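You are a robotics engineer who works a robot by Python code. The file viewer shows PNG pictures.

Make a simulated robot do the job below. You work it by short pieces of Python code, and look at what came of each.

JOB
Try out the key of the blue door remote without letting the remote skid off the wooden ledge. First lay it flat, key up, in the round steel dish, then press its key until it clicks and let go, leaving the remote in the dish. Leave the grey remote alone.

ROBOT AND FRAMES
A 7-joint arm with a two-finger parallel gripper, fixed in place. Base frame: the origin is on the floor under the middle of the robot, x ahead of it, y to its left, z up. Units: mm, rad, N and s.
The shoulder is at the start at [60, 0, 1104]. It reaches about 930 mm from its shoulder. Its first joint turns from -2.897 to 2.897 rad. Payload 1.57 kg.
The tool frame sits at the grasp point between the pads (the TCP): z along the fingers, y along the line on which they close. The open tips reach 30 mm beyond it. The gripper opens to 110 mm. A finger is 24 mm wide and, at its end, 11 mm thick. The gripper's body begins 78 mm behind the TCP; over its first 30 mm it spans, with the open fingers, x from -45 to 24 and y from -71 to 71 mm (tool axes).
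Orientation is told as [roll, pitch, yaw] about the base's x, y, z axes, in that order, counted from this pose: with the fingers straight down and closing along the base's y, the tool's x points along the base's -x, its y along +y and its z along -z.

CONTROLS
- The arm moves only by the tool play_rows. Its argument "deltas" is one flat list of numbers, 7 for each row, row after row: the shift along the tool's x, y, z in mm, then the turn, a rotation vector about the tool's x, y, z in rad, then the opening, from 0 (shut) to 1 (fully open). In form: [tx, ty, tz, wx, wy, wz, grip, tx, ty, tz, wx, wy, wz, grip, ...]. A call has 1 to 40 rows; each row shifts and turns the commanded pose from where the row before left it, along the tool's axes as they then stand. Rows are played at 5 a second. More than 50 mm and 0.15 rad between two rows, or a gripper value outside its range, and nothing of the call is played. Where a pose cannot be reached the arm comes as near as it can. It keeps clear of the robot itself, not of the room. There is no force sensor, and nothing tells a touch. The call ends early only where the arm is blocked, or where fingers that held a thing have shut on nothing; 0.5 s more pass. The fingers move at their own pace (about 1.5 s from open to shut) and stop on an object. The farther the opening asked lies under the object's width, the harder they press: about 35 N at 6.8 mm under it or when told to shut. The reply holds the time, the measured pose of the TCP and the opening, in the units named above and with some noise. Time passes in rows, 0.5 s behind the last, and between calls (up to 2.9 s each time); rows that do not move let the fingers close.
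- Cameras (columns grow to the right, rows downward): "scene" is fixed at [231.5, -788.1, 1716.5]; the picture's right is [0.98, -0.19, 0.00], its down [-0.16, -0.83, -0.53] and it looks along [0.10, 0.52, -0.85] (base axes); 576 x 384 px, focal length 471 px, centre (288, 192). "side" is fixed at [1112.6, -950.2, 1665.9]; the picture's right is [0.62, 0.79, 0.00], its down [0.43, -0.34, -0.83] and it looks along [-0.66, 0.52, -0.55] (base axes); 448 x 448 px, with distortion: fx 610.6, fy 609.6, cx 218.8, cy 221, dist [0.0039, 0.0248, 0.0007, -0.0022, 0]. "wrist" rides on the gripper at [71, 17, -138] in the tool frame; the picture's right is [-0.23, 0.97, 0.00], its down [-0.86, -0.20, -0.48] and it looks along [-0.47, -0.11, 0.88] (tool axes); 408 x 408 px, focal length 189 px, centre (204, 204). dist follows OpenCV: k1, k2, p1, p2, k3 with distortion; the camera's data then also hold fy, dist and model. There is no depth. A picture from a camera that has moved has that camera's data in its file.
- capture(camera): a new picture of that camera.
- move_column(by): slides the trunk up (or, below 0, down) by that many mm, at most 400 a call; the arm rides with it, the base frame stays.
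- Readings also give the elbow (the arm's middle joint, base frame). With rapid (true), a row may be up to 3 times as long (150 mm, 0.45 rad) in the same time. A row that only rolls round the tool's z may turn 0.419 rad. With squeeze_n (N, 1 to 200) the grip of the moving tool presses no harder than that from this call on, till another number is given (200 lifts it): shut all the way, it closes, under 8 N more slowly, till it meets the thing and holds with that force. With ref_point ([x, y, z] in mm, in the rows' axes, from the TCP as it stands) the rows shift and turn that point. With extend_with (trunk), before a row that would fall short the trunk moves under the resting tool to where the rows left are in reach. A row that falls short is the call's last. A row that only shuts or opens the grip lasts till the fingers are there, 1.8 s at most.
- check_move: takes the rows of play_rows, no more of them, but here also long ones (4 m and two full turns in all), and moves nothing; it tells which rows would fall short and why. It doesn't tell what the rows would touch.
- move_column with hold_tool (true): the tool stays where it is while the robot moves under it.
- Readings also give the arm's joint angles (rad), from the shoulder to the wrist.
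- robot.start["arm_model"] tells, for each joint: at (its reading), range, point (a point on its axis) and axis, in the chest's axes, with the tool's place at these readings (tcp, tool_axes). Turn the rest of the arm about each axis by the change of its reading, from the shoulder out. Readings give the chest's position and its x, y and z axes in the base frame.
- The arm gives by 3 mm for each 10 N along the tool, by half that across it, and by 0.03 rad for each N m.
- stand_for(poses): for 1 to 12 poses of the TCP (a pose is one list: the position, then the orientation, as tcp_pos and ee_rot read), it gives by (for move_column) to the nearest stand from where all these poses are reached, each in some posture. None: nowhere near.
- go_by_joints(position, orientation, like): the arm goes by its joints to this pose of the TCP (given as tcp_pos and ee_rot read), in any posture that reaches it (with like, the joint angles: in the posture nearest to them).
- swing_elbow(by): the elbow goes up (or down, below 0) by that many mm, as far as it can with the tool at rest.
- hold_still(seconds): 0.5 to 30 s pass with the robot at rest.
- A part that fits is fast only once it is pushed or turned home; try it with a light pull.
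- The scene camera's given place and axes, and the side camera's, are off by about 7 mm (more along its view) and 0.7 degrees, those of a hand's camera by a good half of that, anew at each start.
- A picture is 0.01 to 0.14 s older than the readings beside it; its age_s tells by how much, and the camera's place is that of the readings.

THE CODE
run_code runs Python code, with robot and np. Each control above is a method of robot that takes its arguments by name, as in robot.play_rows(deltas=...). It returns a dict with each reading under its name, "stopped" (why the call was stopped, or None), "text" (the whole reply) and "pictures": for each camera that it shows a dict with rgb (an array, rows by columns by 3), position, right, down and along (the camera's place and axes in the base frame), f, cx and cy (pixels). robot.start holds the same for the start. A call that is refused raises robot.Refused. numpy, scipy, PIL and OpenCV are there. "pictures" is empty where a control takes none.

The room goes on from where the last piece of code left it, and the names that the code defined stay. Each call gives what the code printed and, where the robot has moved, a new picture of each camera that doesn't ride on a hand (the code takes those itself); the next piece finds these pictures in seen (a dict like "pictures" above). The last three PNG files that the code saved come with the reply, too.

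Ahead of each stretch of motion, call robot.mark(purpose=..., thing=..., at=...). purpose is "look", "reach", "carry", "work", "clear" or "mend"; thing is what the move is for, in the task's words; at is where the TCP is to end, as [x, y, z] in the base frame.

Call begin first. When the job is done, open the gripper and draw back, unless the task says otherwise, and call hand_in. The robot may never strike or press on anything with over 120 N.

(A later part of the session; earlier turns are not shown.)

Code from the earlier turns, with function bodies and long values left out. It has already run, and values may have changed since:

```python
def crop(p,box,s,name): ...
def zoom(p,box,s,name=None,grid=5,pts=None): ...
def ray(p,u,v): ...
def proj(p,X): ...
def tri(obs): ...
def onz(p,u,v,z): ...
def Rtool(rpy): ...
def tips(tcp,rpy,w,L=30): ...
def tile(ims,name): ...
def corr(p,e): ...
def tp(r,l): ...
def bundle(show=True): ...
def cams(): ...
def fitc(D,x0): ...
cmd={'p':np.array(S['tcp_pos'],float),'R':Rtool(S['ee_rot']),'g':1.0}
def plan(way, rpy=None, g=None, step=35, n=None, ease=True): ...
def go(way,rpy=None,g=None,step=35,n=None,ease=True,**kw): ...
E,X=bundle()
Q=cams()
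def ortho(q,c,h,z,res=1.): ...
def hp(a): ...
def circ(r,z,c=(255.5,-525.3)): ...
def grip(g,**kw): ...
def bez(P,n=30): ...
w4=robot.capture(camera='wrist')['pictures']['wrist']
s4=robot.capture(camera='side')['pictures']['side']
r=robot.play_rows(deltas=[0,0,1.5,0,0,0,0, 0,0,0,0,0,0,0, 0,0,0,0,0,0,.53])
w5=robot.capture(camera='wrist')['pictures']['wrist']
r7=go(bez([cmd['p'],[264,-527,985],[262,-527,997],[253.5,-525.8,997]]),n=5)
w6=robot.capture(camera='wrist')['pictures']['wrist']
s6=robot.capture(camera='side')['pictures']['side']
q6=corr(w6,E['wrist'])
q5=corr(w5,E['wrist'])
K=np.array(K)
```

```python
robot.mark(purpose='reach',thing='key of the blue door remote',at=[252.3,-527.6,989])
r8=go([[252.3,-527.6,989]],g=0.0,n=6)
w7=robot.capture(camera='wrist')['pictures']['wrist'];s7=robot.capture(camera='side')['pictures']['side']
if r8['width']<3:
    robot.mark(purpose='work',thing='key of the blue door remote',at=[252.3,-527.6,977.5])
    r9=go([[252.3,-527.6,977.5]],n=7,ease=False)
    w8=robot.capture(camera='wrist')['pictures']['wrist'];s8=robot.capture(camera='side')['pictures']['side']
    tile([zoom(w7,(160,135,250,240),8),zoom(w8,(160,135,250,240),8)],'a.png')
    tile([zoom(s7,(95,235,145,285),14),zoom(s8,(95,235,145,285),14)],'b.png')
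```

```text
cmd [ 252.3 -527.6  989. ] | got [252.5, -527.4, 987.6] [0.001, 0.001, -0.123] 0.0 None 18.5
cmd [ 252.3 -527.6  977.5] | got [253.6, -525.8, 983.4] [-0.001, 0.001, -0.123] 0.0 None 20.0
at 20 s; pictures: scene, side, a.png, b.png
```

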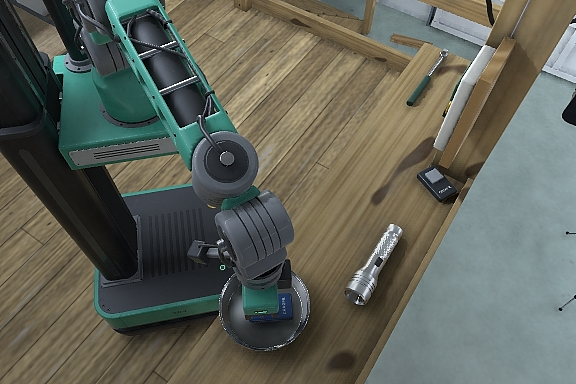

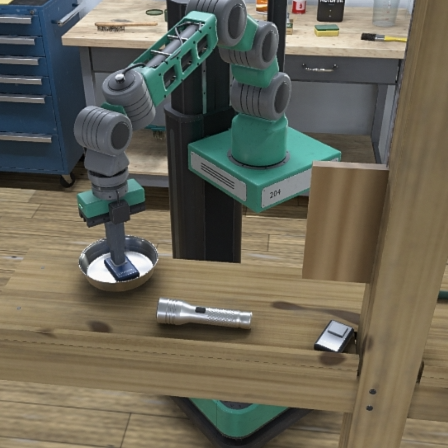

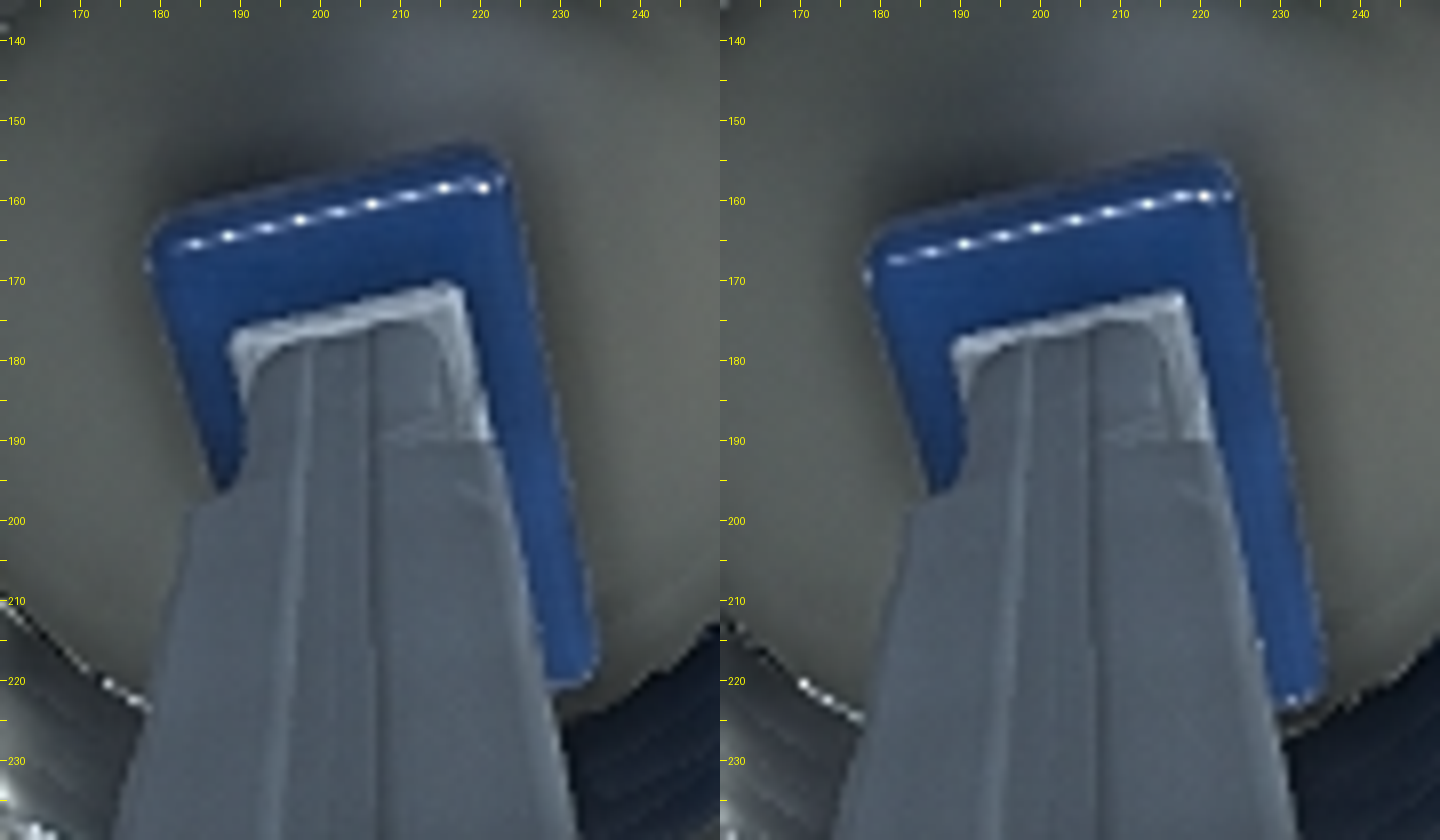

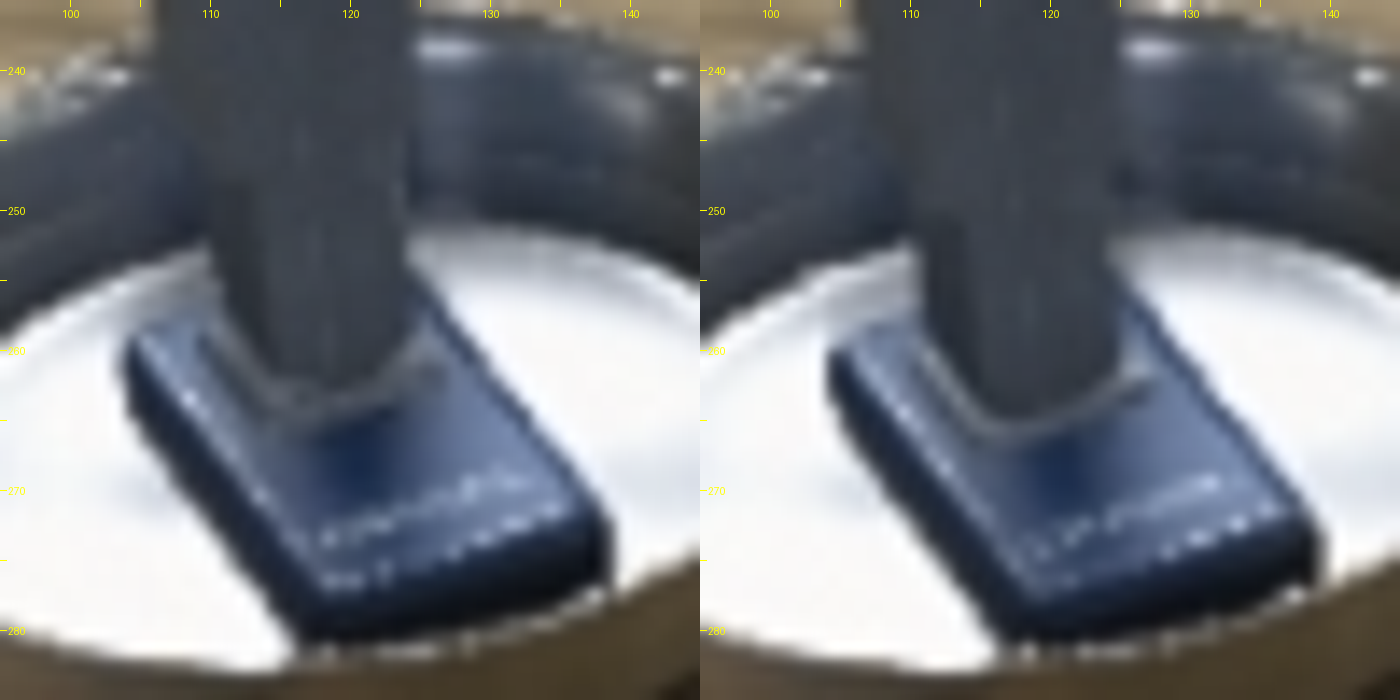

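```python
def avg(c,n=8):
    ps=[robot.capture(camera=c)['pictures'][c] for _ in range(n)]
    p=dict(ps[-1]);p['rgb']=np.mean([np.asarray(q['rgb'],float) for q in ps],0).round()
    if c=='wrist':print(np.round([q['position'] for q in ps],1).tolist())
    return p
s8a=avg('side');w8a=avg('wrist')
def zn(p,box,s,lo=20,hi=200):
    a=np.clip((np.asarray(p['rgb'],float)-lo)/(hi-lo)*255,0,255);q=dict(p);q['rgb']=a
    return zoom(q,box,s)
tile([zn(p,(104,250,132,272),20) for p in(s6,s7,s8a)],'a.png')
tile([zn(p,(176,150,230,200),14) for p in(w7,w8a)],'b.png')
for nm,p in(('s6',s6),('s7',s7),('s8',s8a)):
    print(nm);print(np.asarray(p['rgb'])[257:269,108:130,0].astype(int))
```

```text
[[184.6, -499.8, 1121.8], [184.6, -499.8, 1121.8], [184.6, -499.8, 1121.8], [184.6, -499.8, 1121.8], [184.6, -499.8, 1121.8], [184.6, -499.8, 1121.8], [184.6, -499.8, 1121.8], [184.6, -499.8, 1121.8]]
s6
[[103 108 134 146 166 174 180 180 187 184 185 182 180 179 180 176 142  86  73 178 239 248]
 [114 125 173 177 176 174 177 176 183 183 181 180 179 177 179 177 166 127  72  87 204 248]
 [112  82 142 176 178 176 176 179 182 181 179 180 180 178 180 177 175 160 111  58  99 220]
 [113  80  95 155 176 175 177 179 180 178 177 178 180 178 180 177 169 153 121  89  59 126]
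 [117 101  72 109 168 179 178 178 179 180 178 181 180 173 156 136 116  93  84  94  85  90]
 [126 108  88  77 132 176 180 180 182 180 174 158 130 110  89  78  76  75  80  93  93  77]
 [187 122 105  83  86 151 184 181 168 132 106  85  69  64  61  66  81  93  94  96  95  94]
 [107 155 119 108  76  96 133 112  90  71  59  58  59  69  83  94  97  98  98  94  96  98]
 [ 46 111 130 114  98  77  74  65  64  67  70  81  90  95  95  97  99 100 100 100 101  99]
 [ 30  61 130 134 115 101  89  83  89  94  97  95  96  97  99 101 103 103 104 105 107 104]
 [ 32  37  85 146 127 116 113 110 110 103 102 101 101 104 105 106 107 109 110 111 108 107]
 [ 38  31  41  97 132 119 115 114 112 106 105 105 107 108 111 113 114 114 115 113 117 112]]
s7
[[102 101  98  61  42  45  57  60  59  59  60  56  57  57  55  55  68  81  72 177 237 247]
 [113  98 113  86  52  41  55  60  60  58  64  56  55  57  56  51  73 104  73  90 202 246]
 [111  69  94 100  74  45  50  57  57  58  64  56  54  54  53  61 101 118 107  67 102 219]
 [113  81  69  87  85  60  48  57  57  55  61  53  53  52  59  85 109 104 107  99  66 130]
 [118 106  69  66  80  78  57  56  55  52  56  52  51  51  73  84  87  78  83 103  95  99]
 [128 107  90  61  66  83  84  80  72  65  54  53  62  69  76  76  81  78  81 102 103  89]
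 [186 122 105  81  59  72  90  86  67  71  71  78  73  72  71  63  70  80  88 101 104 105]
 [106 149 113 103  73  63  72  77  78  76  64  61  55  45  34  48  66  76  86  99 103 107]
 [ 45 107 122 105  88  74  80  71  68  60  45  37  29  29  40  50  63  75  87  97 104 109]
 [ 32  58 123 124  98  84  80  67  58  44  30  27  25  29  38  50  62  76  87  96 103 110]
 [ 34  36  79 132 107  84  78  70  61  47  36  28  25  28  38  50  63  74  85  95 102 108]
 [ 40  33  39  83 110  87  78  71  64  51  38  29  24  27  37  51  61  73  84  93 106 112]]
s8
[[142 128  92  46  41  42  50  61  60  59  65  58  57  57  56  55  61  78  66 116 230 247]
 [107 109  96  56  40  42  47  59  59  58  61  56  56  54  55  54  58  87  90  73 184 243]
 [113 110 117  83  42  39  46  58  58  57  58  56  54  52  54  52  56  98 109  77  94 212]
 [114 102 105 131  74  40  43  56  57  56  56  55  54  52  53  50  56 114 129 101  71 113]
 [121 106  81 112 108  55  40  54  56  55  55  54  52  51  51  49  70 133 145 118  99  75]
 [141 116  91  82 113  91  45  50  54  54  53  54  50  49  50  70  90 100  86  92 106  98]
 [148 126 108  80  84 116  76  48  49  50  51  53  50  58  70  80  77  64  69  95 106 108]
 [ 82 174 125  95  69  92 101  71  52  49  50  60  67  70  72  68  67  80  92 100 105 109]
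 [ 41 105 144 112  91  74  91  97  89  78  78  74  66  54  53  52  62  79  88  98 104 109]
 [ 34  52 104 119 101  84  68  77  78  71  61  46  36  33  44  49  61  76  85  98 104 109]
 [ 36  35  64 131 119  93  76  74  68  58  43  33  28  28  39  50  62  76  86  96 103 108]
 [ 44  34  35  80 153 102  82  77  68  56  44  34  28  28  37  50  61  72  83  93 101 108]]
at 20 s; pictures: a.png, b.png
```

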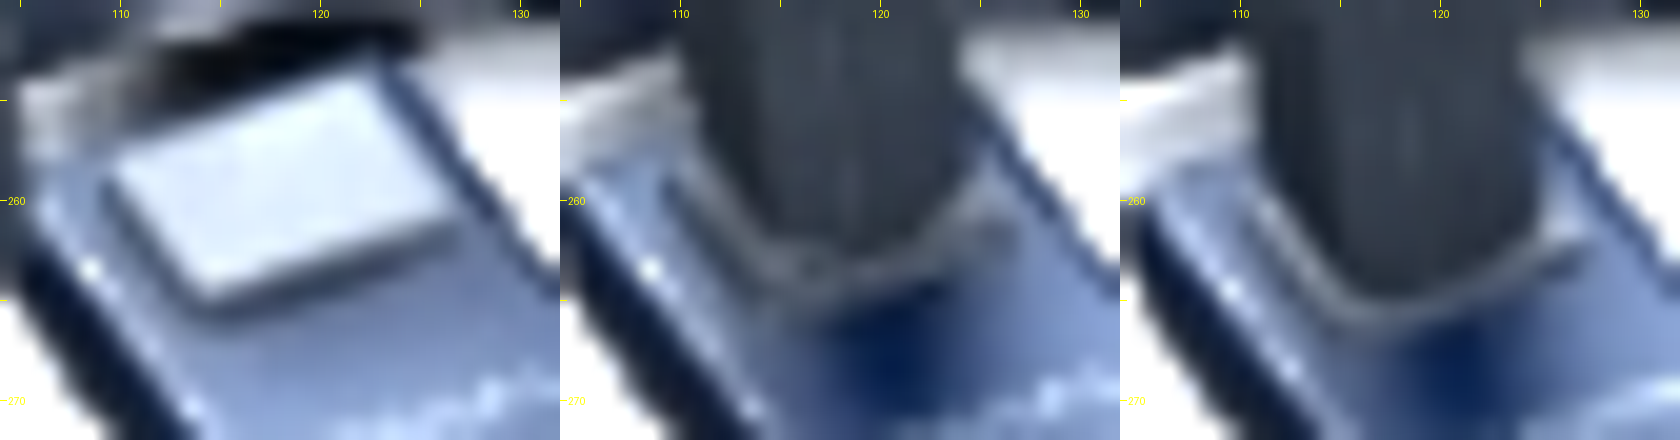

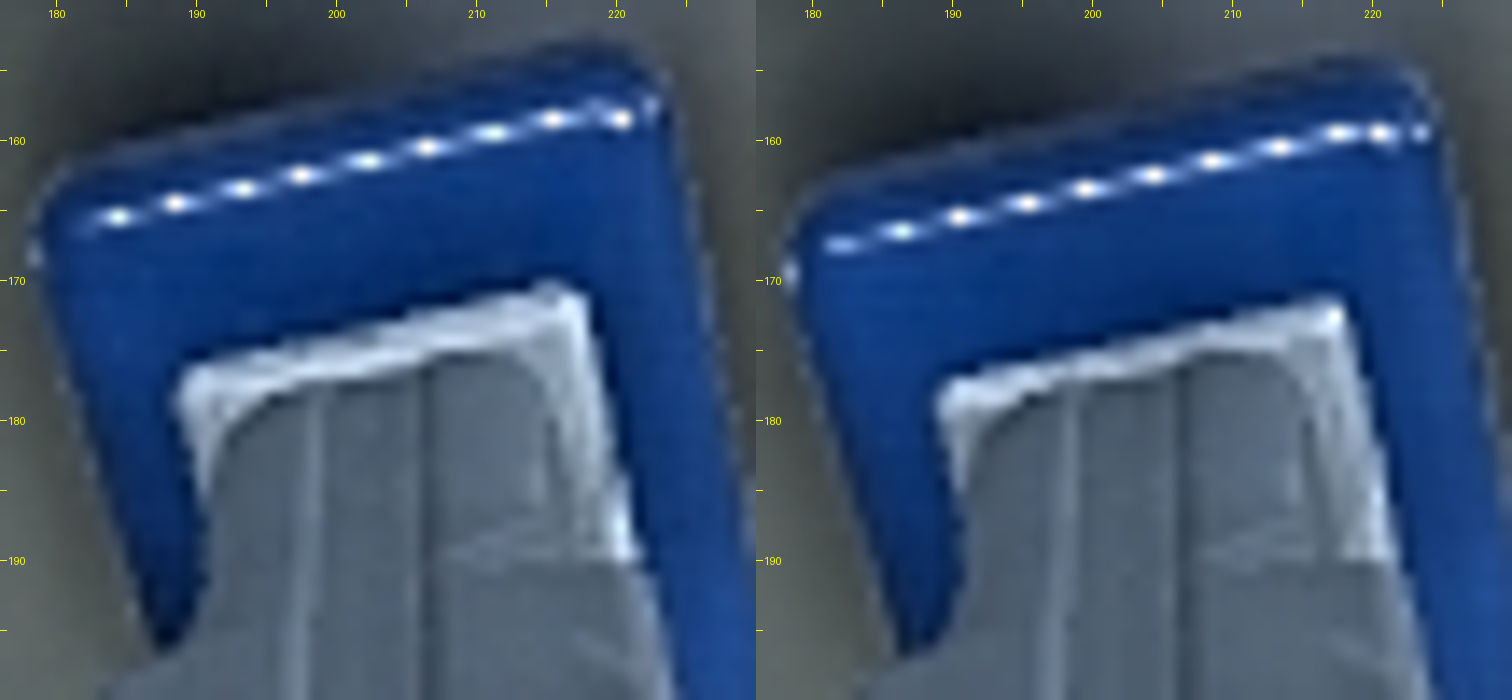

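```python
robot.mark(purpose='clear',thing='blue door remote',at=[252.3,-527.6,1110])
dz=[3,5,9,16,24,28,24,16,7.5];gs=[0,0,0,0,1,1,1,1,1]
rows=[]
for d,g in zip(dz,gs): rows+=[0,0,-d,0,0,0,g]
r10=robot.play_rows(deltas=rows);cmd['p']=cmd['p']+[0,0,sum(dz)];cmd['g']=1
print(r10['text'])
w9=robot.capture(camera='wrist')['pictures']['wrist'];s9=robot.capture(camera='side')['pictures']['side']
zoom(w9,(130,80,280,230),6,'a.png')
tile([zoom(p,(70,225,170,300),7) for p in(s6,s9)],'b.png')
```

```text
time: 22.3
tcp_pos: [254.5, -526.5, 1109.4]
ee_rot: [0.001, -0.004, -0.112]
width: 92.8
joint angles: [1.227, 0.438, 0.194, 1.031, -0.037, 1.478, -1.075]
elbow: [121.7, -175.0, 1349.0]
joints allow a turn about the tool's z of: [5.061, -2.967]
trunk travel left (down, up): [-511.0, 79.0]
chest position: [-0.1, 0.9, 1102.7]
chest axes: [[1.0, 0.0, 0.0], [0.0, 1.0, -0.0001], [0.0, 0.0001, 1.0]]
at 22 s; pictures: scene, side, a.png, b.png
```

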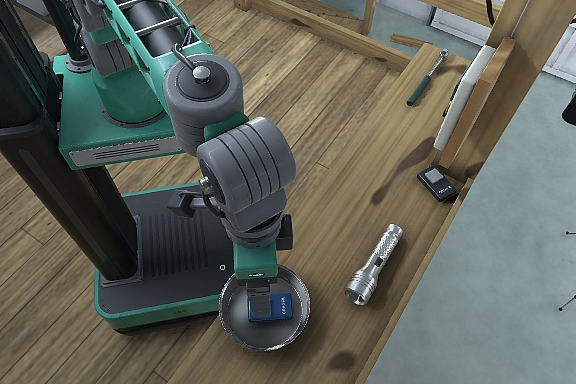

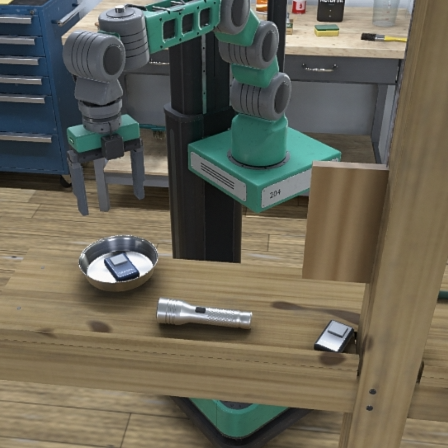

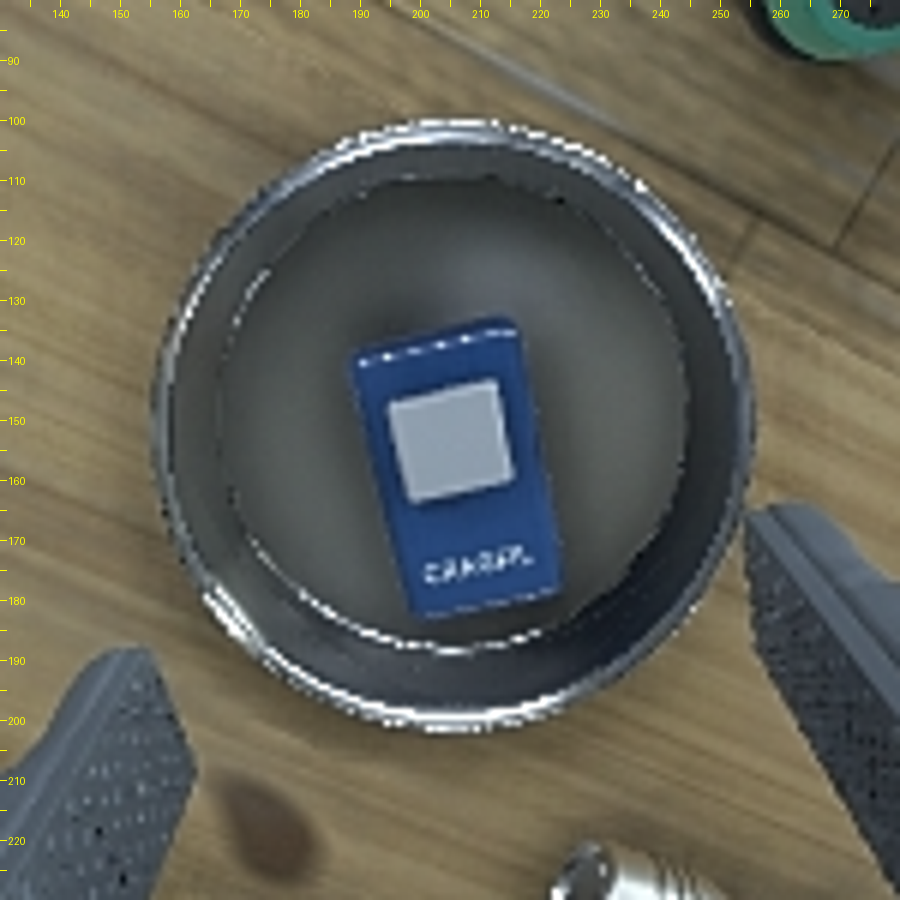

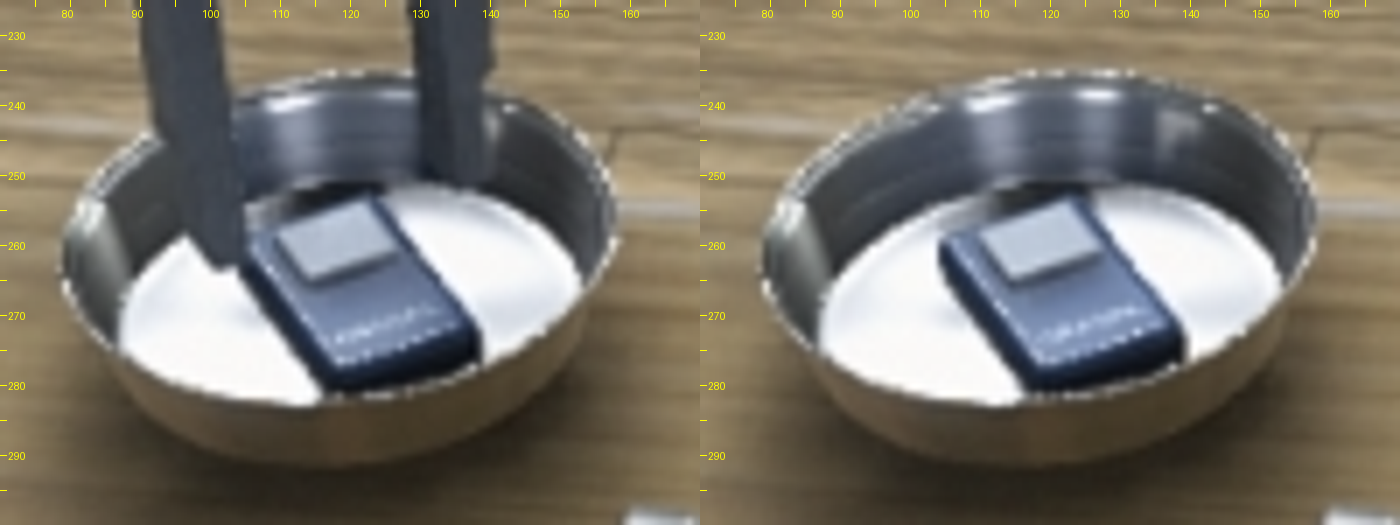

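Request:
hand_in()

```text
Handed in.
```

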